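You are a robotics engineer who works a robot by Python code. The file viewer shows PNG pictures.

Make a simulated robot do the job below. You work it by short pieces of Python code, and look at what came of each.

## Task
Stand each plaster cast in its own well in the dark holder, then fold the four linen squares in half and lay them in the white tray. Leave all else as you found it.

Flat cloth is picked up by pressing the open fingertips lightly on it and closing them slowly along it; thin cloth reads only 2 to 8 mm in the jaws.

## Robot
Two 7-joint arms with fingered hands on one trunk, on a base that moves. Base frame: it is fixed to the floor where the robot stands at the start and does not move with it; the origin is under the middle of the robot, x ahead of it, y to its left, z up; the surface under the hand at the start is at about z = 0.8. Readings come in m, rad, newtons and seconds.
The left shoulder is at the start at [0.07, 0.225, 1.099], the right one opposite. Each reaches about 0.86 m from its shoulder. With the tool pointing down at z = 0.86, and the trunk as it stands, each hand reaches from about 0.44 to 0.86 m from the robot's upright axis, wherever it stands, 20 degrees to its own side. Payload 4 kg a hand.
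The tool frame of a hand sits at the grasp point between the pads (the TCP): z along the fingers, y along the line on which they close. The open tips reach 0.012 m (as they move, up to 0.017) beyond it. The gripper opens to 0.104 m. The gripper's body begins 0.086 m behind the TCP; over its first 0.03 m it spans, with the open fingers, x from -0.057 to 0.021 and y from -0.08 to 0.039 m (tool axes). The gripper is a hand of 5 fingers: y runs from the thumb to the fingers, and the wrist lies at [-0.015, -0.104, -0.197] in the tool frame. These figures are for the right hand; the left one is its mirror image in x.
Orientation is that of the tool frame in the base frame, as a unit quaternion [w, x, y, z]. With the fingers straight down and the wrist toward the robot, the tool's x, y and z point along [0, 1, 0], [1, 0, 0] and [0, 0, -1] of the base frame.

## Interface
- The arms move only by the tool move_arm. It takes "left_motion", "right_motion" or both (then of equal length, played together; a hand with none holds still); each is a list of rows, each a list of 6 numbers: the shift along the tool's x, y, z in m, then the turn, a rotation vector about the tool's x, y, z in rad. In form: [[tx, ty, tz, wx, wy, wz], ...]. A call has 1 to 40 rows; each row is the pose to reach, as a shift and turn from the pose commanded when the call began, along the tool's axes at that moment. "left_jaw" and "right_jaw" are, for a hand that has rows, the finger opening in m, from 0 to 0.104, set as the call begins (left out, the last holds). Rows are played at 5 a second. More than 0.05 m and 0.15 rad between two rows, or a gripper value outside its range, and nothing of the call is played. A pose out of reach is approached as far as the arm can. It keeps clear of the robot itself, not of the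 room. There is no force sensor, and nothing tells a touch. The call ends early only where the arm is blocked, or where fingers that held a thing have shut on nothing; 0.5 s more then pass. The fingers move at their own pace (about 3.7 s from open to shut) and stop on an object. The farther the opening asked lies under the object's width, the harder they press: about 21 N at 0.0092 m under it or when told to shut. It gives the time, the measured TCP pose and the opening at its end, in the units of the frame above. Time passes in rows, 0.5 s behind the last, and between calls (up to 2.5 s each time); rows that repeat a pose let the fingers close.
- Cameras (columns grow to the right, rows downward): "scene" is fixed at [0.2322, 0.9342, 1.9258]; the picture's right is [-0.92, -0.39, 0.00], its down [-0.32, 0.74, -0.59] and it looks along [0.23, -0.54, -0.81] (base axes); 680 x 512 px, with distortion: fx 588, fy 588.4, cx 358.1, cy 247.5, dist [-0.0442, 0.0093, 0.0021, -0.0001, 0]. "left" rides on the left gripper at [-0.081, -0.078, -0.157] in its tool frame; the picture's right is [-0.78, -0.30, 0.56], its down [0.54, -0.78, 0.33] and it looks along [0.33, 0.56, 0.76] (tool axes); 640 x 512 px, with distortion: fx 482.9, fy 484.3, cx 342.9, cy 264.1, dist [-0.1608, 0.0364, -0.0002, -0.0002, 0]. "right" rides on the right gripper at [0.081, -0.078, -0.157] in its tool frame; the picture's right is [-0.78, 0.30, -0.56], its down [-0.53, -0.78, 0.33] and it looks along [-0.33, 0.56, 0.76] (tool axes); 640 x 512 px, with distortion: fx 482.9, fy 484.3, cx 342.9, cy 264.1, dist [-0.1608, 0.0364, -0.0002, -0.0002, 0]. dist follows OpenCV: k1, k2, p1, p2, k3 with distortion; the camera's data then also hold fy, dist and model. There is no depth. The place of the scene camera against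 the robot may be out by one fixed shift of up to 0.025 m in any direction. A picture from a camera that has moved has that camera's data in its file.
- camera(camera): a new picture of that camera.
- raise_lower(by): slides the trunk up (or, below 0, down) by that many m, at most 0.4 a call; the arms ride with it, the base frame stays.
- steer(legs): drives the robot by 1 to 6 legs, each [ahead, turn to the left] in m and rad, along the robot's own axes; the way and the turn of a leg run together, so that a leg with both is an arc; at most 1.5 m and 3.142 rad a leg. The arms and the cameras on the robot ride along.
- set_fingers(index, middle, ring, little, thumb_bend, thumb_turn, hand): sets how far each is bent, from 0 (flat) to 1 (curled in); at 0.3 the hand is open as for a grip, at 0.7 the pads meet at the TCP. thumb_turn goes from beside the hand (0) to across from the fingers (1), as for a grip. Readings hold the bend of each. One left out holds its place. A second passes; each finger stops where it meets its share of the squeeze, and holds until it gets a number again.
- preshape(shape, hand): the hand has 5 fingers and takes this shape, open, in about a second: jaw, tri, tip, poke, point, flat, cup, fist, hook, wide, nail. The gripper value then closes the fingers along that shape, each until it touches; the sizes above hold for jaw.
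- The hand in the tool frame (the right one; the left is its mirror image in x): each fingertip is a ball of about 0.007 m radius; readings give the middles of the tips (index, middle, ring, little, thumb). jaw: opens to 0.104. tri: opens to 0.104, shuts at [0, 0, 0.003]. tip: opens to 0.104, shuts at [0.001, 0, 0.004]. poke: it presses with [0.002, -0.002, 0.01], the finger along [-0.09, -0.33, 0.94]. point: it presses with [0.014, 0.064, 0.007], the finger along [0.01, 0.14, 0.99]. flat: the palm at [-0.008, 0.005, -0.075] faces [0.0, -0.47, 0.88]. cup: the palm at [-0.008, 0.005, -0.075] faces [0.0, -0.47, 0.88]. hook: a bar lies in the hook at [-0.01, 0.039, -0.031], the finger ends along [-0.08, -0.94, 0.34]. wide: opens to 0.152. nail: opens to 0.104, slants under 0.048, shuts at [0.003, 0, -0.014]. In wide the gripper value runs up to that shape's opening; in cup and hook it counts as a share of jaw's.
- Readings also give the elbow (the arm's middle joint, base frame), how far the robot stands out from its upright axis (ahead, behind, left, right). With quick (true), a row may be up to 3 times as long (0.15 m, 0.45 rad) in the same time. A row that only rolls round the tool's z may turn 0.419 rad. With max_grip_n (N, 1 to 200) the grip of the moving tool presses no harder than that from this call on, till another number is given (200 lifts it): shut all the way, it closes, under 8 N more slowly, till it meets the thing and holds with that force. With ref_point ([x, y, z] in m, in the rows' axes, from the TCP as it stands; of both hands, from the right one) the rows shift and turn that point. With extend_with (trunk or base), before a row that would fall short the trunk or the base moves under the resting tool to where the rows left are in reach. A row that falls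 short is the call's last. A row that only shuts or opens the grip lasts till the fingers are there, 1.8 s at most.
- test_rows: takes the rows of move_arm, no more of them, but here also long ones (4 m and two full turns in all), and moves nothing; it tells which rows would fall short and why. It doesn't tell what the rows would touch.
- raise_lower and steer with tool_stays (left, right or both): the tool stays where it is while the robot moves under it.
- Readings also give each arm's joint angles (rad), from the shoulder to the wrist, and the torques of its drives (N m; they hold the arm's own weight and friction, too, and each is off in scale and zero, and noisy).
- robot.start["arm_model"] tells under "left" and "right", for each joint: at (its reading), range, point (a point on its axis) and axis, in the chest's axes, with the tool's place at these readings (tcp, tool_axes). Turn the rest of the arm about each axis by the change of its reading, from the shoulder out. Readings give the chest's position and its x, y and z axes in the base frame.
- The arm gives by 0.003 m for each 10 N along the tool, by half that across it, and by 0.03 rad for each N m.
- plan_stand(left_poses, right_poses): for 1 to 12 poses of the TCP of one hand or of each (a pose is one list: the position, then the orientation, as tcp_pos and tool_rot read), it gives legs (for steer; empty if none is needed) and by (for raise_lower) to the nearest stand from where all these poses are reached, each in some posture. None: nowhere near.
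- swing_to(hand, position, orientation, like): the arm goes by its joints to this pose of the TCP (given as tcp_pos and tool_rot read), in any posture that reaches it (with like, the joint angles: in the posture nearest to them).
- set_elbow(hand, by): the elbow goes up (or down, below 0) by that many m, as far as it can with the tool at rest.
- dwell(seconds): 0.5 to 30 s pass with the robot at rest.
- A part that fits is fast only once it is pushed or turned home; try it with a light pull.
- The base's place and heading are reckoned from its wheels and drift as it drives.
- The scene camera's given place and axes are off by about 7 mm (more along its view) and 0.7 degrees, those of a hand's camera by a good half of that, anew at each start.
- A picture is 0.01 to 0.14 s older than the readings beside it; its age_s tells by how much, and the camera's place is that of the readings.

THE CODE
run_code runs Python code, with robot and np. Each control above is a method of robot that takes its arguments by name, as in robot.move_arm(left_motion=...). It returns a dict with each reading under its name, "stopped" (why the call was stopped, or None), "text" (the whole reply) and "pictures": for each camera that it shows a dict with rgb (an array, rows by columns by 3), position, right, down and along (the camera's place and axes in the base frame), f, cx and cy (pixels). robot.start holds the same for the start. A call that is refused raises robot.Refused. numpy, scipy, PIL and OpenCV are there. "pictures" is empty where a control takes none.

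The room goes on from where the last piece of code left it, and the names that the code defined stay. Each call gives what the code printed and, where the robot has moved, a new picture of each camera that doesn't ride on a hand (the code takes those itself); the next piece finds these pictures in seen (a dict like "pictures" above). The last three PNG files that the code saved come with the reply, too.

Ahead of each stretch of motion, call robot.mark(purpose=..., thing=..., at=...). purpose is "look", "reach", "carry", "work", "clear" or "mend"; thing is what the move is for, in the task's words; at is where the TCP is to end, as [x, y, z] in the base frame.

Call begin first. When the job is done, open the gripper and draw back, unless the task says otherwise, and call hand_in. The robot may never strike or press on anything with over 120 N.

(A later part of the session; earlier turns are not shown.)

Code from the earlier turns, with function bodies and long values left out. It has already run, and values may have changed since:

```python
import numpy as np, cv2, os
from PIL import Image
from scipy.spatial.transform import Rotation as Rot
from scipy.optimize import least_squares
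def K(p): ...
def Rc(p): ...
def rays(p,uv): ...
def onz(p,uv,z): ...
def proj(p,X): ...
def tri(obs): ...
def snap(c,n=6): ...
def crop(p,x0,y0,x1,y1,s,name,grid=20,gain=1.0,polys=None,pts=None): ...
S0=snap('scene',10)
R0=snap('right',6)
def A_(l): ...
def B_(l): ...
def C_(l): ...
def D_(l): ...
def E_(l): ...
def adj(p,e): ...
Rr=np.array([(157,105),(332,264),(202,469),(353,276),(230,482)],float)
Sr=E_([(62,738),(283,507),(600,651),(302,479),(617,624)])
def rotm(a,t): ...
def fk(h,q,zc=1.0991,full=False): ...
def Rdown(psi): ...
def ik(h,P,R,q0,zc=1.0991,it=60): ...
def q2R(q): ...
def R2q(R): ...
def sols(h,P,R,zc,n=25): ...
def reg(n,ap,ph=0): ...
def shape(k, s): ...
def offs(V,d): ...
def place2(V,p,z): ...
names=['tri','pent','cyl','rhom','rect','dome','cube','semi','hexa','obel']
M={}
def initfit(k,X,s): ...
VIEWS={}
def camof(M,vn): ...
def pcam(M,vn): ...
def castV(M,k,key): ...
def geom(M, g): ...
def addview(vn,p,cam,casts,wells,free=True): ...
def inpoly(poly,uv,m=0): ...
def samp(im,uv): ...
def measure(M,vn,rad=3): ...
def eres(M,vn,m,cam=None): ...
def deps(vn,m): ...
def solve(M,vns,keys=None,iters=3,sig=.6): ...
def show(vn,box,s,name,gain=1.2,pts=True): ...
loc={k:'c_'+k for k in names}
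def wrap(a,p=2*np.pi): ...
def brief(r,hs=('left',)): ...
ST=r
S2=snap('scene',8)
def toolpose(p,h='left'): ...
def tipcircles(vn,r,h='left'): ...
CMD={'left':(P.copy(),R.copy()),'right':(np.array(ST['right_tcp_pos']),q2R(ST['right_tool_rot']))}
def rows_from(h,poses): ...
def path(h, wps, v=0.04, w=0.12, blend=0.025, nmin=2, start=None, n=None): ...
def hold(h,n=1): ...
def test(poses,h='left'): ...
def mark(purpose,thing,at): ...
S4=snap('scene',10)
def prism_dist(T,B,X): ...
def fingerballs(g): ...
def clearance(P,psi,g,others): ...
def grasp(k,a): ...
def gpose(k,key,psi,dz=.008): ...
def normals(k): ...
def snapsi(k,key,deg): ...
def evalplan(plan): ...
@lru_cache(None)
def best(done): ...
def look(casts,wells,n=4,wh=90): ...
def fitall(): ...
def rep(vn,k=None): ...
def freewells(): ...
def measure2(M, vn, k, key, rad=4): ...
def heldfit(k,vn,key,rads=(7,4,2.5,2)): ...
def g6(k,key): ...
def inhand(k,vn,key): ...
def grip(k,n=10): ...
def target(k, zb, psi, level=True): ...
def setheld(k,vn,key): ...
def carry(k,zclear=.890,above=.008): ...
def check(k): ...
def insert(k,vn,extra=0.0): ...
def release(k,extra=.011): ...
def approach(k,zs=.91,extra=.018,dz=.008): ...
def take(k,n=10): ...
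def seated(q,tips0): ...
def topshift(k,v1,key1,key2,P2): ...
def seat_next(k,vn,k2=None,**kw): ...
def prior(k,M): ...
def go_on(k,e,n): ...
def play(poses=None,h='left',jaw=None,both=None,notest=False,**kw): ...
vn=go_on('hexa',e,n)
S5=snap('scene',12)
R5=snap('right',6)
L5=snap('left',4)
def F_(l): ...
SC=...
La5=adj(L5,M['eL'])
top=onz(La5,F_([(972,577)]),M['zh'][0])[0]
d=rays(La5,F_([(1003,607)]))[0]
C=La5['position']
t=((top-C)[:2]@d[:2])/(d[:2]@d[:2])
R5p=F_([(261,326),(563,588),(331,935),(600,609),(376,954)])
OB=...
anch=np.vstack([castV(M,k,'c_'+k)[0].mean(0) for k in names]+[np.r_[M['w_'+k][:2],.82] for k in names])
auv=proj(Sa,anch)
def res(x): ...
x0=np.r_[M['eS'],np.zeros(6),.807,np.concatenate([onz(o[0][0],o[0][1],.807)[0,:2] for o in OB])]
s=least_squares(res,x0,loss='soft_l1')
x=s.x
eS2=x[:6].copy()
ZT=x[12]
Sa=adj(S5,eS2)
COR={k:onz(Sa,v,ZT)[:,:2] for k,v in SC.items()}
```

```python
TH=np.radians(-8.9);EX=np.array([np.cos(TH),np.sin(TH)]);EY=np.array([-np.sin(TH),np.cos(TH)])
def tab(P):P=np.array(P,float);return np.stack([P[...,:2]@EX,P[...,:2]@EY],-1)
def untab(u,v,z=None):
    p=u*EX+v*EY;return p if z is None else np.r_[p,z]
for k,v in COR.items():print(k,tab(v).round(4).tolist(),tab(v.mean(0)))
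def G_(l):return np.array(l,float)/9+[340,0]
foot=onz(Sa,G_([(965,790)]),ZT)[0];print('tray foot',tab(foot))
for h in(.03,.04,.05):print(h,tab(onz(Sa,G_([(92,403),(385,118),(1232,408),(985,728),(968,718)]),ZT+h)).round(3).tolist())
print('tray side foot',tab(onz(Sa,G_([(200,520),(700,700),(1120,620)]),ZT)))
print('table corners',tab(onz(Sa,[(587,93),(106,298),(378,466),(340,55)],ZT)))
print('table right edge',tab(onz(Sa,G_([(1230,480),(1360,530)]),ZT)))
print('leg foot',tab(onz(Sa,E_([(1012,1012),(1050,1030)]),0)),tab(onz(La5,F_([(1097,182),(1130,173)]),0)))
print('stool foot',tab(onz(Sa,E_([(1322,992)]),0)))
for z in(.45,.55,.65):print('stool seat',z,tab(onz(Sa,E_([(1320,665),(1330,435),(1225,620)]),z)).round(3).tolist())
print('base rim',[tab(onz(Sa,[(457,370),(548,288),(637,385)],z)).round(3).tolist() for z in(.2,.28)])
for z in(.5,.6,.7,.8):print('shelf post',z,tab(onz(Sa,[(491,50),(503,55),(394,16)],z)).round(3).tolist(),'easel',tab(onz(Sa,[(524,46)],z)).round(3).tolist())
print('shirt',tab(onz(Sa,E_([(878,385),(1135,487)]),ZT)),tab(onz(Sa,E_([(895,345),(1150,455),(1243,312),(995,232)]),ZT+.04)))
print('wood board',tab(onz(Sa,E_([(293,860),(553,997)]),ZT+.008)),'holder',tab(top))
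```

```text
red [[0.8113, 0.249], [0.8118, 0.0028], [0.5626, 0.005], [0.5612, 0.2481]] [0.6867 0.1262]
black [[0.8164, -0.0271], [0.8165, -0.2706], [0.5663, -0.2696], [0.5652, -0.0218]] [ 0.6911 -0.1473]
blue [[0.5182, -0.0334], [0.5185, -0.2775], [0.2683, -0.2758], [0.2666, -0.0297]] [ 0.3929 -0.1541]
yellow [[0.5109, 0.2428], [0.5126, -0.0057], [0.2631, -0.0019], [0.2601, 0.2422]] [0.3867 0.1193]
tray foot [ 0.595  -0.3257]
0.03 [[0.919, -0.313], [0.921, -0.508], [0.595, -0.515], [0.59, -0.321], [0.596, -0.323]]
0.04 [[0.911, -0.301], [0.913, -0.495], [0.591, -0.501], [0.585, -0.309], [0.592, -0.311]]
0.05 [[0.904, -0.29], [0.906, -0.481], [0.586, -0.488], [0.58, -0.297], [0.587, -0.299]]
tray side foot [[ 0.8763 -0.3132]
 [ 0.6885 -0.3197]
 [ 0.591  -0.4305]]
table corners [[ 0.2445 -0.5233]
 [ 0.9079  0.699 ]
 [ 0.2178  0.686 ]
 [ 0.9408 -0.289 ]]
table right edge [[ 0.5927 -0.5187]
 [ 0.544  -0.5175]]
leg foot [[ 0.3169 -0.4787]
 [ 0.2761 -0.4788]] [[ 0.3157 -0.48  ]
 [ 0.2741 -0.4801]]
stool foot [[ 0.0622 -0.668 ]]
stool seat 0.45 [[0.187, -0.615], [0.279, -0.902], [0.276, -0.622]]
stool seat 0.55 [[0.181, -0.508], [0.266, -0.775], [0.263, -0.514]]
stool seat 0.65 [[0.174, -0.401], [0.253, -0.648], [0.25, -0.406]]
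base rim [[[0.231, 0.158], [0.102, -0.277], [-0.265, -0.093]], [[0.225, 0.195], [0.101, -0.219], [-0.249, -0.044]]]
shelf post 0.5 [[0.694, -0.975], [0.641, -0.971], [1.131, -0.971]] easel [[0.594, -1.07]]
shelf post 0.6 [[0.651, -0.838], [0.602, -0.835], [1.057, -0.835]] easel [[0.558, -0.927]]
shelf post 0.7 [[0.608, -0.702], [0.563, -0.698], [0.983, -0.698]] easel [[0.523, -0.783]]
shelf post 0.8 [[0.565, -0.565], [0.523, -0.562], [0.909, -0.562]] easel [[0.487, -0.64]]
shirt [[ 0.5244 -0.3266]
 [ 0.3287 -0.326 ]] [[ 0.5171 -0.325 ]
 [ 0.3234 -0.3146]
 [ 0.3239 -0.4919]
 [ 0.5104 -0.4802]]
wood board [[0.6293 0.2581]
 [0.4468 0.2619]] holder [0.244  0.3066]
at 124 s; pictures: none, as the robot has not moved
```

```python
def Rz(a):return Rot.from_rotvec([0,0,a]).as_matrix()
def Rhand(h,psi,roll=0,pitch=0):
    # roll>0: wrist leans outward (to the little finger's side); pitch>0: fingers point forward
    s=1 if h=='left' else -1
    return Rdown(psi)@Rot.from_rotvec([0,-s*roll,0]).as_matrix()@Rot.from_rotvec([-pitch,0,0]).as_matrix()
print(Rhand('left',0,.2)@[0,0,-1],Rhand('right',0,.2)@[0,0,-1],Rhand('left',0,0,.2)@[0,0,1])
QS={'left':[1.1,1.1,-1.4,1.5,1.3,-0.8,0.2],'right':ST['right_joint angles']}
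def rel(b,P,R):
    A=Rz(-b[2]);return A@(np.array(P)-[b[0],b[1],0]),A@R
def chk(b,zc,poses):
    out={}
    for h,(P,R) in poses.items():
        p,r=rel(b,P,R);q,e,mg=ik(h,p,r,QS[h],zc,it=70);pt=fk(h,q,zc,True)[3]
        out[h]=(mg if e<1e-3 else -e*10,q,(Rz(b[2])@pt.T).T+[b[0],b[1],0])
    return out
D=np.radians;HS=.1025
CC={k:tab(v.mean(0)) for k,v in COR.items()}
def pickposes(k,z=.818):
    u,v=CC[k];return {'left':([u,v+HS,z],Rhand('left',0,D(8))),'right':([u,v-HS,z],Rhand('right',0,D(8)))}
def layposes(v,z,gl=15,gr=25,rl=-10,rr=18):
    return {'left':([.745+HS,v,z],Rhand('left',D(-90+gl),D(rl))),'right':([.745-HS,v,z],Rhand('right',D(-90+gr),D(rr)))}
for b in[(.06,-.25),(.06,-.2),(.03,-.25)]:
  for zc in(1.12,1.22):
    print('stand',b,zc)
    for nm,ps in[(k,pickposes(k)) for k in CC]+[('lay',layposes(-.45,.825))]:
        print('  %6s'%nm,' '.join('%3d:%5.2f/%5.2f'%(hd,*[o[0] for o in chk((*b,D(hd)),zc,ps).values()]) for hd in(-45,-35,-25,-15,0,15,30)))
```

```text
[0.     0.1987 0.9801] [ 0.     -0.1987  0.9801] [ 0.1987  0.     -0.9801]
stand (0.06, -0.25) 1.12
     red -45: 0.26/-6.00 -35: 0.51/-5.28 -25: 0.74/-4.30 -15: 0.99/-3.80   0: 1.16/-2.15  15: 0.84/ 0.27  30:-0.18/ 0.50
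   black -45: 0.45/-3.11 -35: 0.48/-1.68 -25: 0.56/ 0.06 -15: 0.67/ 0.34   0: 0.89/ 0.51  15: 0.80/ 0.44  30: 0.36/ 0.41
    blue -45:-1.53/ 0.15 -35:-2.20/ 0.28 -25:-2.49/ 0.31 -15:-2.11/ 0.25   0:-1.03/ 0.08  15:-0.01/-0.58  30: 0.22/-1.46
  yellow -45:-0.29/-3.43 -35: 0.04/-2.97 -25: 0.14/-2.44 -15: 0.29/-1.79   0: 0.38/-0.64  15: 0.47/ 0.15  30: 0.63/ 0.27
     lay -45: 0.95/-0.67 -35: 0.65/ 0.19 -25:-0.16/ 0.44 -15:-0.67/ 0.43   0:-1.41/ 0.33  15:-3.09/ 0.29  30:-5.40/ 0.28
stand (0.06, -0.25) 1.22
     red -45: 0.46/-6.24 -35: 0.20/-5.59 -25: 0.24/-4.64 -15: 0.85/-3.28   0: 0.97/-2.76  15: 0.57/ 0.17  30:-0.40/ 0.40
   black -45: 0.61/-2.59 -35: 0.64/-1.58 -25: 0.71/-0.55 -15: 0.82/ 0.27   0: 1.05/ 0.37  15: 0.73/ 0.28  30: 0.27/ 0.20
    blue -45: 0.04/ 0.13 -35:-0.21/ 0.09 -25:-0.30/ 0.07 -15:-0.18/ 0.06   0: 0.09/ 0.06  15: 0.23/ 0.04  30: 0.40/-0.08
  yellow -45:-0.82/-3.26 -35: 0.03/-2.83 -25: 0.19/-2.28 -15: 0.34/-1.59   0: 0.55/-0.54  15: 0.63/ 0.14  30: 0.79/ 0.34
     lay -45: 0.74/-1.15 -35: 0.22/ 0.13 -25:-0.43/ 0.35 -15:-1.01/ 0.34   0:-1.62/ 0.27  15:-3.43/ 0.24  30:-5.03/ 0.23
stand (0.06, -0.2) 1.12
     red -45: 0.47/-5.37 -35: 0.51/-4.62 -25: 0.74/-3.94 -15: 1.00/-3.02   0: 1.17/-0.23  15: 1.01/ 0.46  30: 0.43/ 0.47
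   black -45: 0.39/-2.72 -35: 0.44/-0.95 -25: 0.53/ 0.19 -15: 0.66/ 0.47   0: 0.89/ 0.51  15: 0.70/ 0.45  30: 0.28/ 0.42
    blue -45:-2.52/ 0.32 -35:-3.63/ 0.31 -25:-3.24/ 0.26 -15:-2.15/ 0.15   0:-0.93/-0.27  15: 0.04/-1.20  30: 0.23/-2.19
  yellow -45:-0.36/-2.62 -35: 0.06/-2.14 -25: 0.03/-1.61 -15: 0.23/-0.97   0: 0.23/ 0.05  15: 0.33/ 0.26  30: 0.50/ 0.27
     lay -45: 0.79/ 0.04 -35: 0.29/ 0.30 -25:-0.47/ 0.43 -15:-0.96/ 0.41   0:-1.89/ 0.39  15:-3.64/ 0.38  30:-6.01/ 0.28
stand (0.06, -0.2) 1.22
     red -45: 0.40/-5.64 -35: 0.77/-4.69 -25: 0.76/-3.74 -15: 1.14/-2.49   0: 1.13/-1.13  15: 0.79/ 0.38  30:-0.25/ 0.35
   black -45: 0.56/-2.14 -35: 0.60/-1.14 -25: 0.69/ 0.11 -15: 0.81/ 0.40   0: 1.04/ 0.37  15: 0.64/ 0.27  30: 0.19/ 0.19
    blue -45:-0.36/ 0.12 -35:-0.51/ 0.06 -25:-0.47/ 0.03 -15:-0.24/-0.03   0: 0.09/-0.21  15: 0.24/-0.29  30: 0.41/-0.60
  yellow -45:-0.85/-2.43 -35:-0.41/-1.96 -25: 0.14/-1.36 -15: 0.28/-0.73   0: 0.41/ 0.06  15: 0.50/ 0.26  30: 0.66/ 0.31
     lay -45: 0.51/-0.60 -35:-0.28/ 0.23 -25:-0.63/ 0.33 -15:-1.33/ 0.30   0:-2.16/ 0.24  15:-3.90/ 0.22  30:-6.11/ 0.20
stand (0.03, -0.25) 1.12
     red -45: 0.36/-6.32 -35: 0.60/-5.63 -25: 0.75/-4.29 -15: 1.06/-3.16   0: 1.00/-2.64  15: 0.57/ 0.21  30:-0.50/ 0.52
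   black -45: 0.55/-3.73 -35: 0.59/-2.74 -25: 0.67/-0.74 -15: 0.79/ 0.26   0: 1.03/ 0.55  15: 0.71/ 0.48  30: 0.23/ 0.45
    blue -45:-1.47/ 0.13 -35:-1.92/ 0.27 -25:-1.94/ 0.34 -15:-1.49/ 0.31   0:-0.51/ 0.15  15: 0.12/-0.29  30: 0.32/-1.23
  yellow -45: 0.04/-3.57 -35: 0.04/-3.07 -25: 0.21/-2.49 -15: 0.33/-1.76   0: 0.43/-0.48  15: 0.54/ 0.20  30: 0.72/ 0.29
     lay -45: 0.71/-1.39 -35:-0.02/ 0.10 -25:-0.45/ 0.37 -15:-0.98/ 0.44   0:-1.56/ 0.38  15:-3.43/ 0.34  30:-4.85/ 0.39
stand (0.03, -0.25) 1.22
     red -45: 0.65/-6.61 -35: 0.10/-5.56 -25: 0.21/-4.51 -15: 0.86/-4.72   0: 0.78/-1.83  15:-0.46/-0.25  30:-0.73/ 0.43
   black -45: 0.71/-3.13 -35: 0.75/-2.32 -25: 0.83/-0.93 -15: 0.94/ 0.17   0: 1.07/ 0.44  15: 0.64/ 0.33  30:-0.28/ 0.26
    blue -45: 0.05/ 0.15 -35:-0.08/ 0.14 -25:-0.09/ 0.10 -15: 0.05/ 0.07   0: 0.15/ 0.04  15: 0.31/-0.04  30: 0.49/-0.23
  yellow -45:-0.41/-3.43 -35: 0.04/-2.96 -25: 0.26/-2.35 -15: 0.40/-1.62   0: 0.60/-0.45  15: 0.69/ 0.19  30: 0.87/ 0.37
     lay -45: 0.39/-1.29 -35:-0.33/-0.20 -25:-0.80/ 0.30 -15:-1.33/ 0.35   0:-2.05/ 0.29  15:-3.60/ 0.27  30:-5.27/ 0.26
at 124 s; pictures: none, as the robot has not moved
```

```python
Sb=adj(S5,eS2)
pl=[]
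for z in(.8,.9,1.0):
    t=np.linspace(0,2*np.pi,30);pl.append(proj(Sb,np.c_[.1*np.cos(t),.1*np.sin(t),np.full(30,z)]))
t=np.linspace(0,2*np.pi,40);pl.append(proj(Sb,np.c_[.27*np.cos(t),.27*np.sin(t),np.full(40,.2)]))
crop(S4,440,60,680,470,3,'a.png',gain=2.0,polys=pl)
crop(VIEWS['L39']['p'],400,0,640,512,2,'b.png');crop(S0,440,60,680,470,3,'c.png',gain=2.0)
print('column foot',onz(Sb,[(562,390),(604,405),(575,340)],.24))
for zc in(1.17,1.22):
  print('chest',zc)
  for b in[(.09,-.17,-45),(.08,-.2,-42),(.07,-.2,-42),(.09,-.13,-48),(.09,-.2,-40)]:
    o=[chk((b[0],b[1],D(b[2])),zc,ps) for ps in(layposes(-.445,.825),layposes(-.25,.97),layposes(-.445,.825,10,20,-5,15))]
    print(b,[[round(x[h][0],2) for h in x] for x in o],'elbows',o[0]['left'][2][3].round(2),o[0]['right'][2][3].round(2))
  for b in[(0,0,8.9),(-.02,-.085,5),(-.03,-.13,10),(-.04,-.13,5)]:
    print(b,{k:[round(o[0],2) for o in chk((b[0],b[1],D(b[2])),zc,pickposes(k)).values()] for k in CC})
```

```text
column foot [[-0.0574  0.0769  0.24  ]
 [-0.1827  0.0745  0.24  ]
 [-0.0601 -0.104   0.24  ]]
chest 1.17
(0.09, -0.17, -45) [[np.float64(0.82), np.float64(0.16)], [np.float64(1.02), np.float64(-1.64)], [np.float64(0.64), np.float64(0.09)]] elbows [ 0.61 -0.11  1.08] [ 0.26 -0.52  1.08]
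(0.08, -0.2, -42) [[np.float64(0.78), np.float64(0.15)], [np.float64(1.0), np.float64(-1.86)], [np.float64(0.57), np.float64(0.08)]] elbows [ 0.6  -0.12  1.08] [ 0.27 -0.54  1.08]
(0.07, -0.2, -42) [[np.float64(0.7), np.float64(0.12)], [np.float64(0.99), np.float64(-2.0)], [np.float64(0.44), np.float64(0.04)]] elbows [ 0.59 -0.13  1.08] [ 0.27 -0.53  1.08]
(0.09, -0.13, -48) [[np.float64(0.73), np.float64(0.14)], [np.float64(1.03), np.float64(-1.44)], [np.float64(0.52), np.float64(0.07)]] elbows [ 0.61 -0.11  1.08] [ 0.25 -0.49  1.08]
(0.09, -0.2, -40) [[np.float64(0.8), np.float64(0.23)], [np.float64(1.0), np.float64(-1.5)], [np.float64(0.6), np.float64(0.16)]] elbows [ 0.6  -0.12  1.08] [ 0.29 -0.56  1.08]
(0, 0, 8.9) {'red': [np.float64(0.83), np.float64(0.48)], 'black': [np.float64(0.16), np.float64(0.71)], 'blue': [np.float64(0.37), np.float64(-0.3)], 'yellow': [np.float64(0.2), np.float64(0.14)]}
(-0.02, -0.085, 5) {'red': [np.float64(0.91), np.float64(0.37)], 'black': [np.float64(0.48), np.float64(0.66)], 'blue': [np.float64(0.36), np.float64(0.04)], 'yellow': [np.float64(0.29), np.float64(0.28)]}
(-0.03, -0.13, 10) {'red': [np.float64(0.52), np.float64(0.34)], 'black': [np.float64(0.38), np.float64(0.61)], 'blue': [np.float64(0.39), np.float64(-0.08)], 'yellow': [np.float64(0.44), np.float64(0.33)]}
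(-0.04, -0.13, 5) {'red': [np.float64(0.63), np.float64(-0.06)], 'black': [np.float64(0.52), np.float64(0.67)], 'blue': [np.float64(0.36), np.float64(0.07)], 'yellow': [np.float64(0.42), np.float64(0.33)]}
chest 1.22
(0.09, -0.17, -45) [[np.float64(0.68), np.float64(0.12)], [np.float64(1.11), np.float64(-1.69)], [np.float64(0.45), np.float64(0.05)]] elbows [ 0.6  -0.13  1.11] [ 0.26 -0.51  1.11]
(0.08, -0.2, -42) [[np.float64(0.63), np.float64(0.11)], [np.float64(1.12), np.float64(-1.92)], [np.float64(0.34), np.float64(0.03)]] elbows [ 0.59 -0.14  1.11] [ 0.27 -0.52  1.11]
(0.07, -0.2, -42) [[np.float64(0.53), np.float64(0.08)], [np.float64(1.11), np.float64(-2.06)], [np.float64(-0.03), np.float64(-0.35)]] elbows [ 0.57 -0.16  1.11] [ 0.27 -0.51  1.11]
(0.09, -0.13, -48) [[np.float64(0.57), np.float64(0.1)], [np.float64(1.11), np.float64(-1.49)], [np.float64(0.22), np.float64(-0.16)]] elbows [ 0.6  -0.13  1.11] [ 0.25 -0.47  1.11]
(0.09, -0.2, -40) [[np.float64(0.65), np.float64(0.19)], [np.float64(1.12), np.float64(-1.55)], [np.float64(0.39), np.float64(0.12)]] elbows [ 0.59 -0.14  1.1 ] [ 0.28 -0.54  1.11]
(0, 0, 8.9) {'red': [np.float64(0.77), np.float64(0.43)], 'black': [np.float64(0.06), np.float64(0.7)], 'blue': [np.float64(0.48), np.float64(-0.84)], 'yellow': [np.float64(0.31), np.float64(0.05)]}
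(-0.02, -0.085, 5) {'red': [np.float64(0.78), np.float64(0.3)], 'black': [np.float64(0.42), np.float64(0.63)], 'blue': [np.float64(0.46), np.float64(-0.45)], 'yellow': [np.float64(0.39), np.float64(0.19)]}
(-0.03, -0.13, 10) {'red': [np.float64(0.15), np.float64(0.25)], 'black': [np.float64(0.29), np.float64(0.56)], 'blue': [np.float64(0.49), np.float64(-0.56)], 'yellow': [np.float64(0.54), np.float64(0.24)]}
(-0.04, -0.13, 5) {'red': [np.float64(0.42), np.float64(-0.35)], 'black': [np.float64(0.45), np.float64(0.65)], 'blue': [np.float64(0.46), np.float64(-0.31)], 'yellow': [np.float64(0.52), np.float64(0.24)]}
at 124 s; pictures: a.png, b.png, c.png
```

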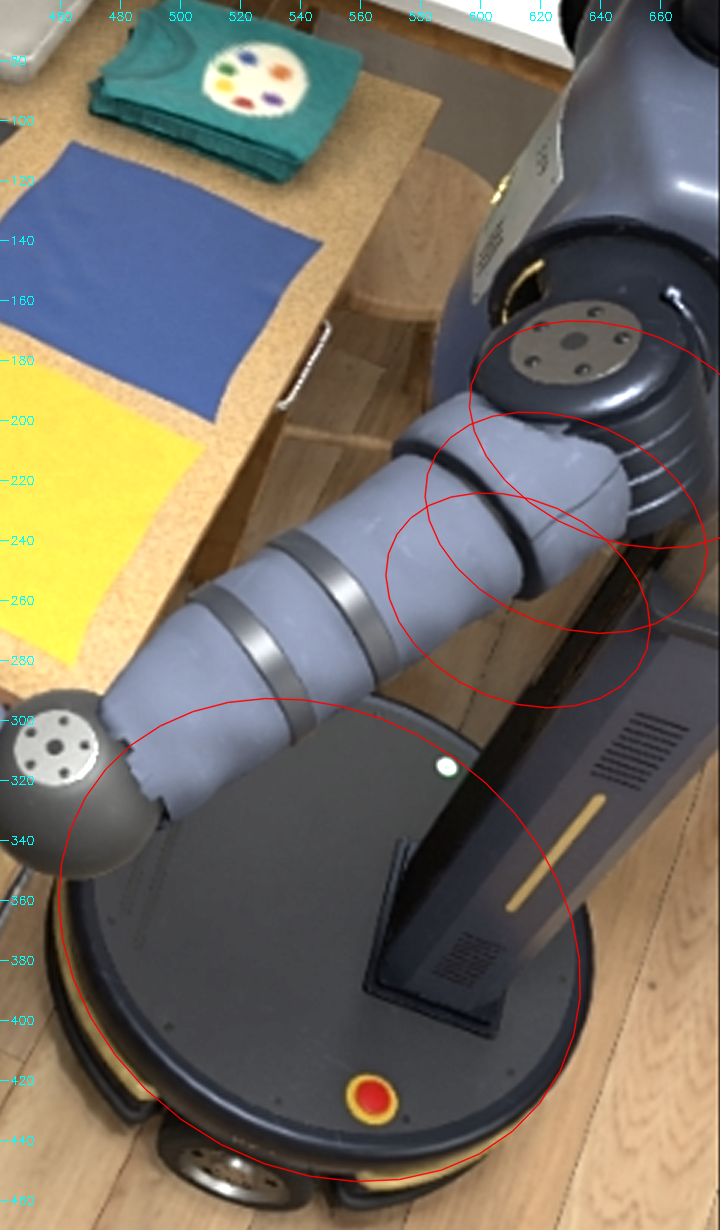

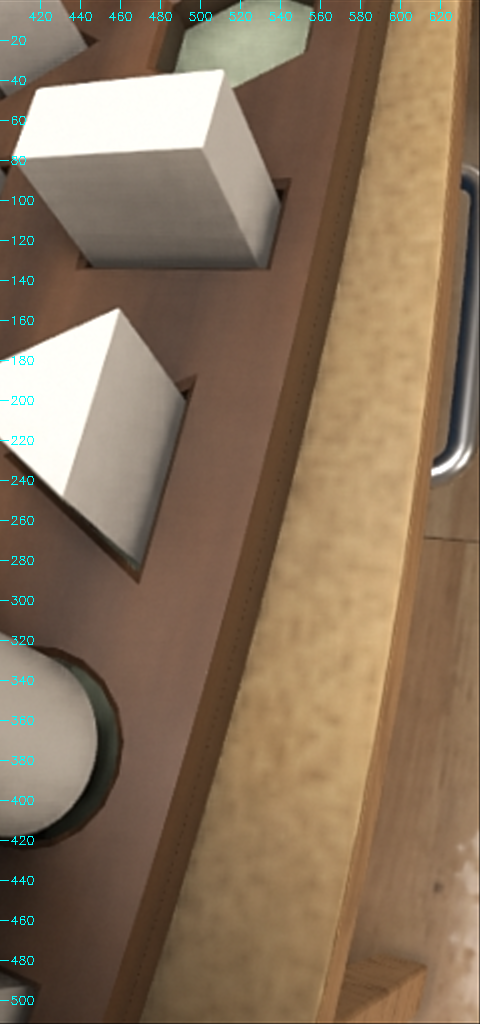

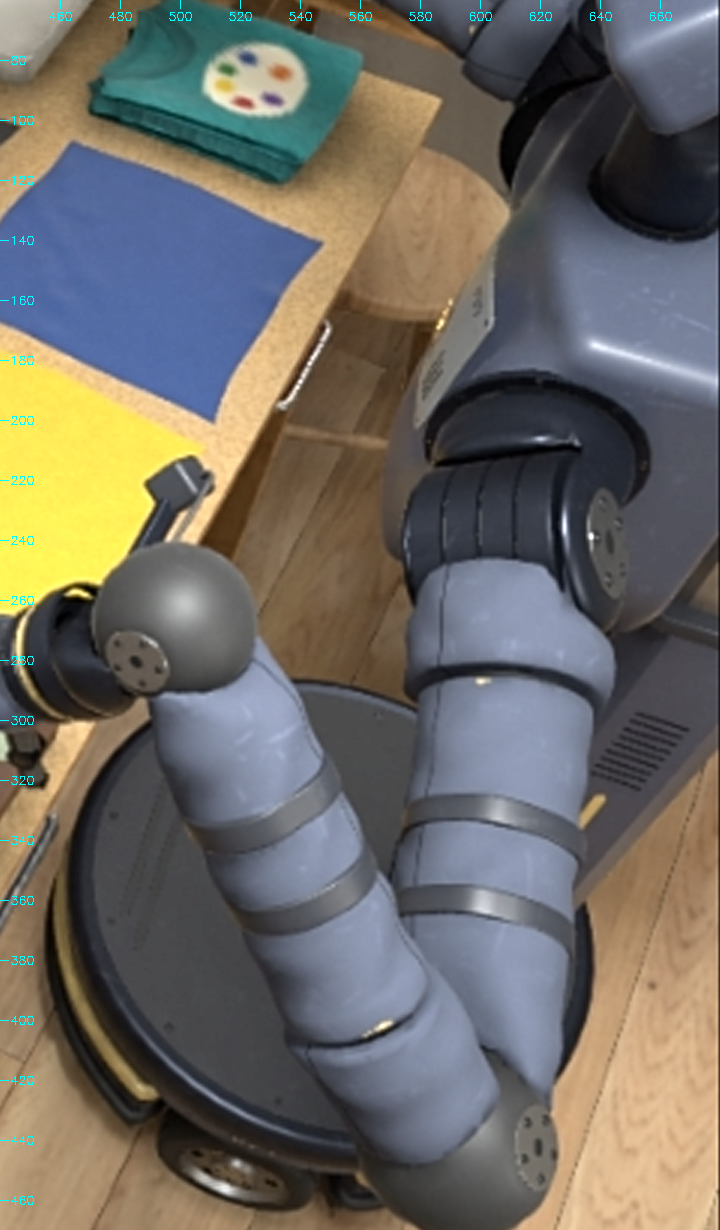

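```python
famB=list(ST['right_joint angles']);famA=[1.3,0.9,-1.3,1.4,1.2,-1.0,0.4]
def fl(o):return '%5.2f/%5.2f'%(o['left'][0],o['right'][0])
for nm,fam in(('B',famB),('A',famA)):
  QS['right']=fam
  for zc in(1.22,):
    print('family',nm,'chest',zc)
    for b in[(.10,-.17,-40),(.13,-.17,-35),(.13,-.17,-40),(.14,-.14,-35),(.14,-.14,-42),(.15,-.1,-42),(.13,-.2,-32),(.16,-.14,-35)]:
        print(b,' | '.join(fl(chk((b[0],b[1],D(b[2])),zc,layposes(v,z,*a))) for a in((15,25,-10,18),(5,15,-5,15),(0,0,0,18)) for v,z in((-.445,.825),(-.28,.95))))
    for b in[(0,0,8.9),(0,0,0),(-.02,-.085,5),(-.03,-.1,10),(0,-.1,10),(.0,-.13,15),(-.04,-.1,5)]:
        print(b,{k:fl(chk((b[0],b[1],D(b[2])),zc,pickposes(k))) for k in CC})
```

```text
family B chest 1.22
(0.1, -0.17, -40)  0.58/ 0.28 |  1.15/-0.51 | -0.05/ 0.18 |  1.01/-1.13 | -0.33/ 0.08 |  0.87/-1.65
(0.13, -0.17, -35)  0.65/ 0.30 |  1.12/ 0.12 |  0.25/ 0.38 |  1.03/-0.15 | -0.26/ 0.29 |  0.90/-0.64
(0.13, -0.17, -40)  0.83/ 0.30 |  1.03/-0.16 |  0.59/ 0.26 |  1.06/-0.72 | -0.01/ 0.18 |  0.93/-1.22
(0.14, -0.14, -35)  0.55/ 0.27 |  1.12/ 0.22 | -0.06/ 0.36 |  1.04/ 0.12 | -0.34/ 0.38 |  0.92/ 0.03
(0.14, -0.14, -42)  0.82/ 0.29 |  1.00/ 0.08 |  0.59/ 0.30 |  1.08/-0.39 |  0.09/ 0.21 |  0.96/-0.89
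(0.15, -0.1, -42)  0.67/ 0.27 |  1.03/ 0.20 |  0.36/ 0.35 |  1.09/ 0.10 | -0.20/ 0.31 |  0.98/-0.22
(0.13, -0.2, -32)  0.70/ 0.30 |  1.12/ 0.10 |  0.35/ 0.38 |  1.01/-0.27 | -0.22/ 0.30 |  0.87/-0.76
(0.16, -0.14, -35)  0.72/ 0.25 |  1.03/ 0.24 |  0.45/ 0.34 |  1.06/ 0.15 | -0.15/ 0.42 |  0.95/ 0.06
(0, 0, 8.9) {'red': ' 0.77/ 0.43', 'black': ' 0.06/ 0.70', 'blue': ' 0.48/-0.84', 'yellow': ' 0.31/ 0.05'}
(0, 0, 0) {'red': ' 1.04/ 0.49', 'black': ' 0.41/ 0.61', 'blue': ' 0.42/-0.09', 'yellow': ' 0.22/ 0.08'}
(-0.02, -0.085, 5) {'red': ' 0.78/ 0.30', 'black': ' 0.42/ 0.63', 'blue': ' 0.46/-0.45', 'yellow': ' 0.39/ 0.19'}
(-0.03, -0.1, 10) {'red': ' 0.39/ 0.39', 'black': ' 0.18/ 0.60', 'blue': ' 0.53/-0.56', 'yellow': ' 0.49/ 0.20'}
(0, -0.1, 10) {'red': ' 0.75/ 0.48', 'black': ' 0.37/ 0.50', 'blue': ' 0.44/-0.86', 'yellow': ' 0.41/ 0.22'}
(0.0, -0.13, 15) {'red': ' 0.43/ 0.46', 'black': ' 0.27/ 0.44', 'blue': ' 0.46/-1.04', 'yellow': ' 0.51/ 0.25'}
(-0.04, -0.1, 5) {'red': ' 0.54/-0.06', 'black': ' 0.36/ 0.68', 'blue': ' 0.49/-0.30', 'yellow': ' 0.47/ 0.21'}
family A chest 1.22
(0.1, -0.17, -40)  0.58/ 0.29 |  1.15/-0.40 | -0.05/ 0.19 |  1.01/-1.09 | -0.33/ 0.09 |  0.87/-1.63
(0.13, -0.17, -35)  0.65/ 0.49 |  1.12/ 0.13 |  0.25/ 0.40 |  1.03/ 0.04 | -0.26/ 0.31 |  0.90/-0.52
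(0.13, -0.17, -40)  0.83/ 0.38 |  1.03/ 0.03 |  0.59/ 0.28 |  1.06/-0.63 | -0.01/ 0.19 |  0.93/-1.17
(0.14, -0.14, -35)  0.55/ 0.57 |  1.12/ 0.19 | -0.06/ 0.45 |  1.04/ 0.09 | -0.34/ 0.33 |  0.92/ 0.04
(0.14, -0.14, -42)  0.82/ 0.41 |  1.00/ 0.09 |  0.59/ 0.32 |  1.08/-0.25 |  0.09/ 0.23 |  0.96/-0.80
(0.15, -0.1, -42)  0.67/ 0.50 |  1.03/ 0.21 |  0.36/ 0.41 |  1.09/ 0.11 | -0.20/ 0.33 |  0.98/ 0.03
(0.13, -0.2, -32)  0.70/ 0.50 |  1.12/ 0.11 |  0.35/ 0.37 |  1.01/-0.11 | -0.22/ 0.25 |  0.87/-0.66
(0.16, -0.14, -35)  0.72/ 0.57 |  1.03/ 0.15 |  0.45/ 0.41 |  1.06/ 0.04 | -0.15/ 0.28 |  0.95/ 0.04
(0, 0, 8.9) {'red': ' 0.77/ 0.75', 'black': ' 0.06/ 1.20', 'blue': ' 0.48/ 0.19', 'yellow': ' 0.31/ 0.33'}
(0, 0, 0) {'red': ' 1.04/ 0.49', 'black': ' 0.41/ 1.06', 'blue': ' 0.42/ 0.26', 'yellow': ' 0.22/ 0.43'}
(-0.02, -0.085, 5) {'red': ' 0.78/ 0.30', 'black': ' 0.42/ 1.01', 'blue': ' 0.46/ 0.23', 'yellow': ' 0.39/ 0.40'}
(-0.03, -0.1, 10) {'red': ' 0.39/ 0.39', 'black': ' 0.18/ 1.10', 'blue': ' 0.53/ 0.21', 'yellow': ' 0.49/ 0.38'}
(0, -0.1, 10) {'red': ' 0.75/ 0.48', 'black': ' 0.37/ 1.15', 'blue': ' 0.44/ 0.14', 'yellow': ' 0.41/ 0.31'}
(0.0, -0.13, 15) {'red': ' 0.43/ 0.53', 'black': ' 0.27/ 1.07', 'blue': ' 0.46/ 0.10', 'yellow': ' 0.51/ 0.28'}
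(-0.04, -0.1, 5) {'red': ' 0.54/-0.08', 'black': ' 0.36/ 0.93', 'blue': ' 0.49/ 0.28', 'yellow': ' 0.47/ 0.44'}
at 124 s; pictures: none, as the robot has not moved
```

```python
DR=np.zeros(3)   # odometry correction: reckoned = Rz(DR[2]) * true + DR[:2]
def TB(P,R):
    A=Rz(DR[2]+TH);return A@np.array(P,float)+[DR[0],DR[1],0],A@R
QS['right']=famA
pp=pickposes('yellow',.93);PR,RR=TB(*pp['right']);zc=ST['chest position'][2];qR=np.array(ST['right_joint angles'])
for seed in(famA,[1.0,1.2,-1.2,2.1,.5,-1.2,1.0],[1.4,1.0,-1.7,2.1,.4,-1.0,1.2],[.7,1.0,-.8,2.1,.6,-1.4,.8]):
    q,e,mg=ik('right',PR,RR,seed,zc);print(q,e,mg)
    for t in np.linspace(0,1,7):
        p,Rt,ax,pt=fk('right',qR+(q-qR)*t,zc,True);print('   ',p,Rt[:,2].round(2),'elbow',pt[3].round(2))
```

```text
[ 1.0965  0.5186 -1.5342  2.3834  0.4738 -1.831   1.8826] 6.11792783044219e-05 0.12991092389224912
    [ 0.5824 -0.0331  1.1767] [-0. -0. -1.] elbow [ 0.38 -0.33  1.28]
    [0.4875 0.1197 1.1634] [-0.36  0.74 -0.57] elbow [ 0.38 -0.33  1.24]
    [0.4262 0.1816 1.2349] [-0.24  0.92  0.32] elbow [ 0.38 -0.34  1.21]
    [0.4609 0.1679 1.2654] [0.52 0.66 0.53] elbow [ 0.37 -0.35  1.17]
    [0.5092 0.1226 1.1834] [ 0.9   0.4  -0.16] elbow [ 0.36 -0.36  1.14]
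    [0.4842 0.0566 1.0411] [ 0.52  0.25 -0.82] elbow [ 0.35 -0.36  1.11]
    [ 0.3847 -0.0432  0.93  ] [ 0.02  0.14 -0.99] elbow [ 0.33 -0.37  1.08]
[ 0.9498  0.5054 -1.4006  2.3834  0.3933 -1.888   1.7541] 7.205658104412372e-05 0.11909173589072397
    [ 0.5824 -0.0331  1.1767] [-0. -0. -1.] elbow [ 0.38 -0.33  1.28]
    [0.4875 0.1227 1.1647] [-0.36  0.75 -0.56] elbow [ 0.38 -0.33  1.23]
    [0.4278 0.1817 1.2436] [-0.25  0.9   0.37] elbow [ 0.38 -0.34  1.19]
    [0.468  0.1596 1.2791] [0.52 0.6  0.6 ] elbow [ 0.37 -0.35  1.15]
    [0.5215 0.1089 1.1947] [ 0.94  0.33 -0.1 ] elbow [ 0.36 -0.35  1.12]
    [0.494  0.0463 1.0458] [ 0.57  0.22 -0.8 ] elbow [ 0.34 -0.36  1.08]
    [ 0.3847 -0.0432  0.93  ] [ 0.02  0.14 -0.99] elbow [ 0.31 -0.37  1.05]
[ 1.2238  0.5162 -1.6502  2.3834  0.5356 -1.7745  1.9876] 5.2340741640488406e-05 0.1299087293590775
    [ 0.5824 -0.0331  1.1767] [-0. -0. -1.] elbow [ 0.38 -0.33  1.28]
    [0.4869 0.1176 1.1619] [-0.35  0.73 -0.58] elbow [ 0.38 -0.33  1.25]
    [0.4236 0.1821 1.2267] [-0.23  0.93  0.28] elbow [ 0.38 -0.34  1.22]
    [0.4528 0.1753 1.2527] [0.52 0.72 0.47] elbow [ 0.38 -0.35  1.19]
    [0.4968 0.1341 1.1731] [ 0.87  0.45 -0.22] elbow [ 0.37 -0.36  1.17]
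    [0.4746 0.0651 1.0368] [ 0.48  0.28 -0.83] elbow [ 0.36 -0.36  1.14]
    [ 0.3846 -0.0432  0.93  ] [ 0.02  0.14 -0.99] elbow [ 0.35 -0.37  1.12]
[ 0.6864  0.4352 -1.1628  2.3834  0.2172 -1.9661  1.4911] 8.499580736301167e-05 0.04105336504514234
    [ 0.5824 -0.0331  1.1767] [-0. -0. -1.] elbow [ 0.38 -0.33  1.28]
    [0.4861 0.1298 1.1663] [-0.37  0.75 -0.54] elbow [ 0.38 -0.33  1.22]
    [0.4264 0.1841 1.2574] [-0.29  0.86  0.43] elbow [ 0.38 -0.33  1.17]
    [0.4742 0.1459 1.3026] [0.49 0.48 0.73] elbow [ 0.36 -0.34  1.12]
    [0.5374 0.0833 1.2151] [0.98 0.18 0.02] elbow [ 0.34 -0.34  1.07]
    [0.5091 0.0261 1.0547] [ 0.64  0.14 -0.75] elbow [ 0.31 -0.34  1.02]
    [ 0.3847 -0.0432  0.9299] [ 0.02  0.14 -0.99] elbow [ 0.27 -0.35  0.99]
at 124 s; pictures: none, as the robot has not moved
```

```python
QS['right']=famB
def pair(x):
    u,v,z,ph,s,gl,gr,rl,rr=x;d=np.array([-np.sin(D(ph)),np.cos(D(ph)),0])*s;c=np.array([u,v,z])
    return {'left':(c+d,Rhand('left',D(ph+gl),D(rl))),'right':(c-d,Rhand('right',D(ph+gr),D(rr)))}
def pairB(x):return {h:TB(*p) for h,p in pair(x).items()}
def pickx(k,z):return np.array([*CC[k],z,0,HS,0,0,8,8.])
def both_paths(wl,wr,**kw):
    a=path('left',wl,**kw);b=path('right',wr,**kw);n=max(len(a),len(b))
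    return {'left':path('left',wl,n=n,**kw),'right':path('right',wr,n=n,**kw)}
X=pickx('red',.87);T=pairB(X)
mark('reach','linen square (red)',pairB(pickx('red',.817))['right'][0])
ST=robot.preshape(shape='tri',hand='right');brief(ST,('right',))
CMD['right']=(np.array(ST['right_tcp_pos']),q2R(ST['right_tool_rot']))
P0,R0_=CMD['left']
wl=[(np.r_[P0[:2],.93],R0_),(T['left'][0]+[-.03,0,.06],T['left'][1]),T['left']]
wr=[(T['right'][0]+[0,-.04,.08],T['right'][1]),T['right']]
ps=both_paths(wl,wr,v=.035,w=.11,blend=.02)
print(len(ps['left']),robot.test_rows(left_motion=rows_from('left',ps['left']),right_motion=rows_from('right',ps['right']))['text'])
def camgap(ps):
    o=[]
    for (Pl,Rl),(Pr,Rr_) in zip(ps['left'],ps['right']):
        L=Pl+np.array([[-.086,-.085,-.168],[.015,-.104,-.197],[0,-.03,-.11],[0,.03,-.06]])@Rl.T;Rr2=Pr+np.array([[.086,-.085,-.168],[-.015,-.104,-.197],[0,-.03,-.11],[0,.03,-.06]])@Rr_.T
        rad=np.array([.022,.05,.045,.035]);o.append((np.linalg.norm(L[:,None]-Rr2[None],axis=2)-rad[:,None]-rad[None]).min())
    return np.round(o,3)
print(camgap(ps))
```

```text
t 124.5 right [0.5826, -0.0322, 1.177] psi 0.2 z [-0.003 -0.    -1.   ] gap 0.1022 q [ 1.74  0.37 -1.31  1.61 -2.01  1.66 -1.97] chest 1.2182 STOP: None
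    tips [[0.0088, 0.057, 0.0027], [-0.0089, 0.059, 0.004], [-0.0003, -0.0596, 0.0021]] tq [16.98, 0.08, 6.94, -1.55, -0.7, -0.36, -0.05]
17 every row is in reach
left fingertips at the last pose, as now bent (base frame): [[0.746, 0.105, 0.867], [0.749, 0.123, 0.865], [0.712, 0.153, 0.922], [0.713, 0.165, 0.927], [0.679, 0.125, 0.867]]
right fingertips at the last pose, as now bent (base frame): [[0.741, -0.083, 0.869], [0.739, -0.101, 0.865], [0.67, -0.114, 0.919], [0.666, -0.125, 0.922], [0.624, -0.074, 0.868]]
[0.397 0.381 0.357 0.334 0.31  0.287 0.266 0.246 0.227 0.207 0.178 0.147 0.109 0.07  0.05  0.04  0.037]
at 125 s; pictures: scene
```

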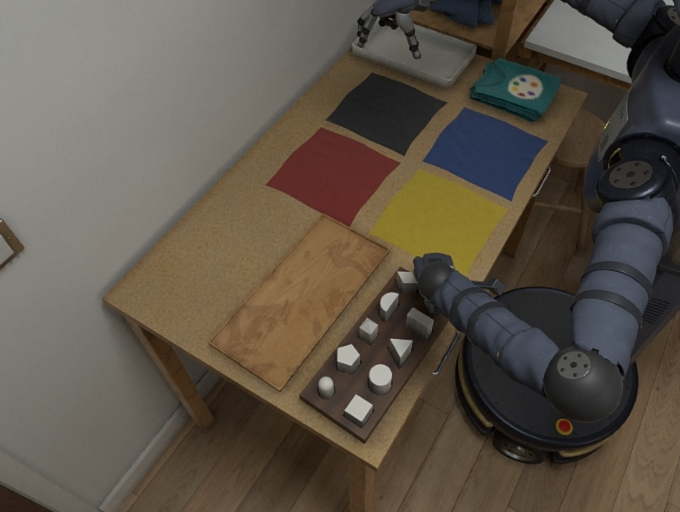

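```python
play(both=ps,jaw={'right':.05})
def cams(n=4):
    return adj(snap('left',n),M['eL']),adj(snap('right',n),M['eR']),adj(snap('scene',n),eS2)
def tproj(p,Q,drift=True):
    Q=np.array(Q,float).reshape(-1,3);A=Rz((DR[2] if drift else 0)+TH);return proj(p,Q@A.T+(np.r_[DR[:2],0] if drift else 0))
def dense(Q,n=8):
    Q=np.array(Q,float);return np.vstack([a+np.linspace(0,1,n,endpoint=False)[:,None]*(b-a) for a,b in zip(Q,np.roll(Q,-1,0))])
def vis(p,Q):
    A=Rz(DR[2]+TH);c=(Q@A.T+np.r_[DR[:2],0]-p['position'])@Rc(p);return Q[(c[:,2]>.03)&(np.hypot(c[:,0],c[:,1])<1.15*c[:,2])]
def cloth3(k):return np.c_[tab(COR[k]),np.full(4,ZT)]
def views(Q=None,box=(240,40,520,300)):
    l,r,s=cams()
    a=crop(l,0,0,640,512,1.5,'a.png',grid=40,pts=None if Q is None else tproj(l,vis(l,Q)));b=crop(r,0,0,640,512,1.5,'a.png',grid=40,pts=None if Q is None else tproj(r,vis(r,Q)))
    Image.fromarray(np.hstack([a,b])).save('a.png');crop(s,*box,4,'b.png',gain=1.4);return l,r,s
l,r,s=views(dense(cloth3('red')))
PRE=(l,r,s)
crop(s,290,260,470,450,6,'c.png',gain=1.5)
```

```text
t 128.5 left [0.7143, 0.1192, 0.8705] psi -8.8 z [-0.022 -0.134 -0.991] gap 0.0539 q [ 1.25  0.43 -1.48  1.07  1.06 -0.78  0.67] chest 1.2195 STOP: None
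    tips [[-0.009, 0.0346, 0.0041], [0.0087, 0.0342, 0.0045], [0.0006, -0.0352, 0.0026]] tq [21.12, 0.57, 7.07, 4.0, -0.49, 0.8, 0.18]
t 128.5 right [0.6824, -0.0831, 0.8701] psi -9.0 z [ 0.02  0.14 -0.99] gap 0.0491 q [ 1.23  0.39 -1.51  1.27 -2.42  1.03 -1.84] chest 1.2195 STOP: None
    tips [[0.0086, 0.0323, 0.0038], [-0.0094, 0.0312, 0.0035], [0.0, -0.0327, 0.0025]] tq [19.02, 0.16, 6.81, 1.25, -0.59, -0.41, 0.0]
at 128 s; pictures: scene, a.png, b.png, c.png
```

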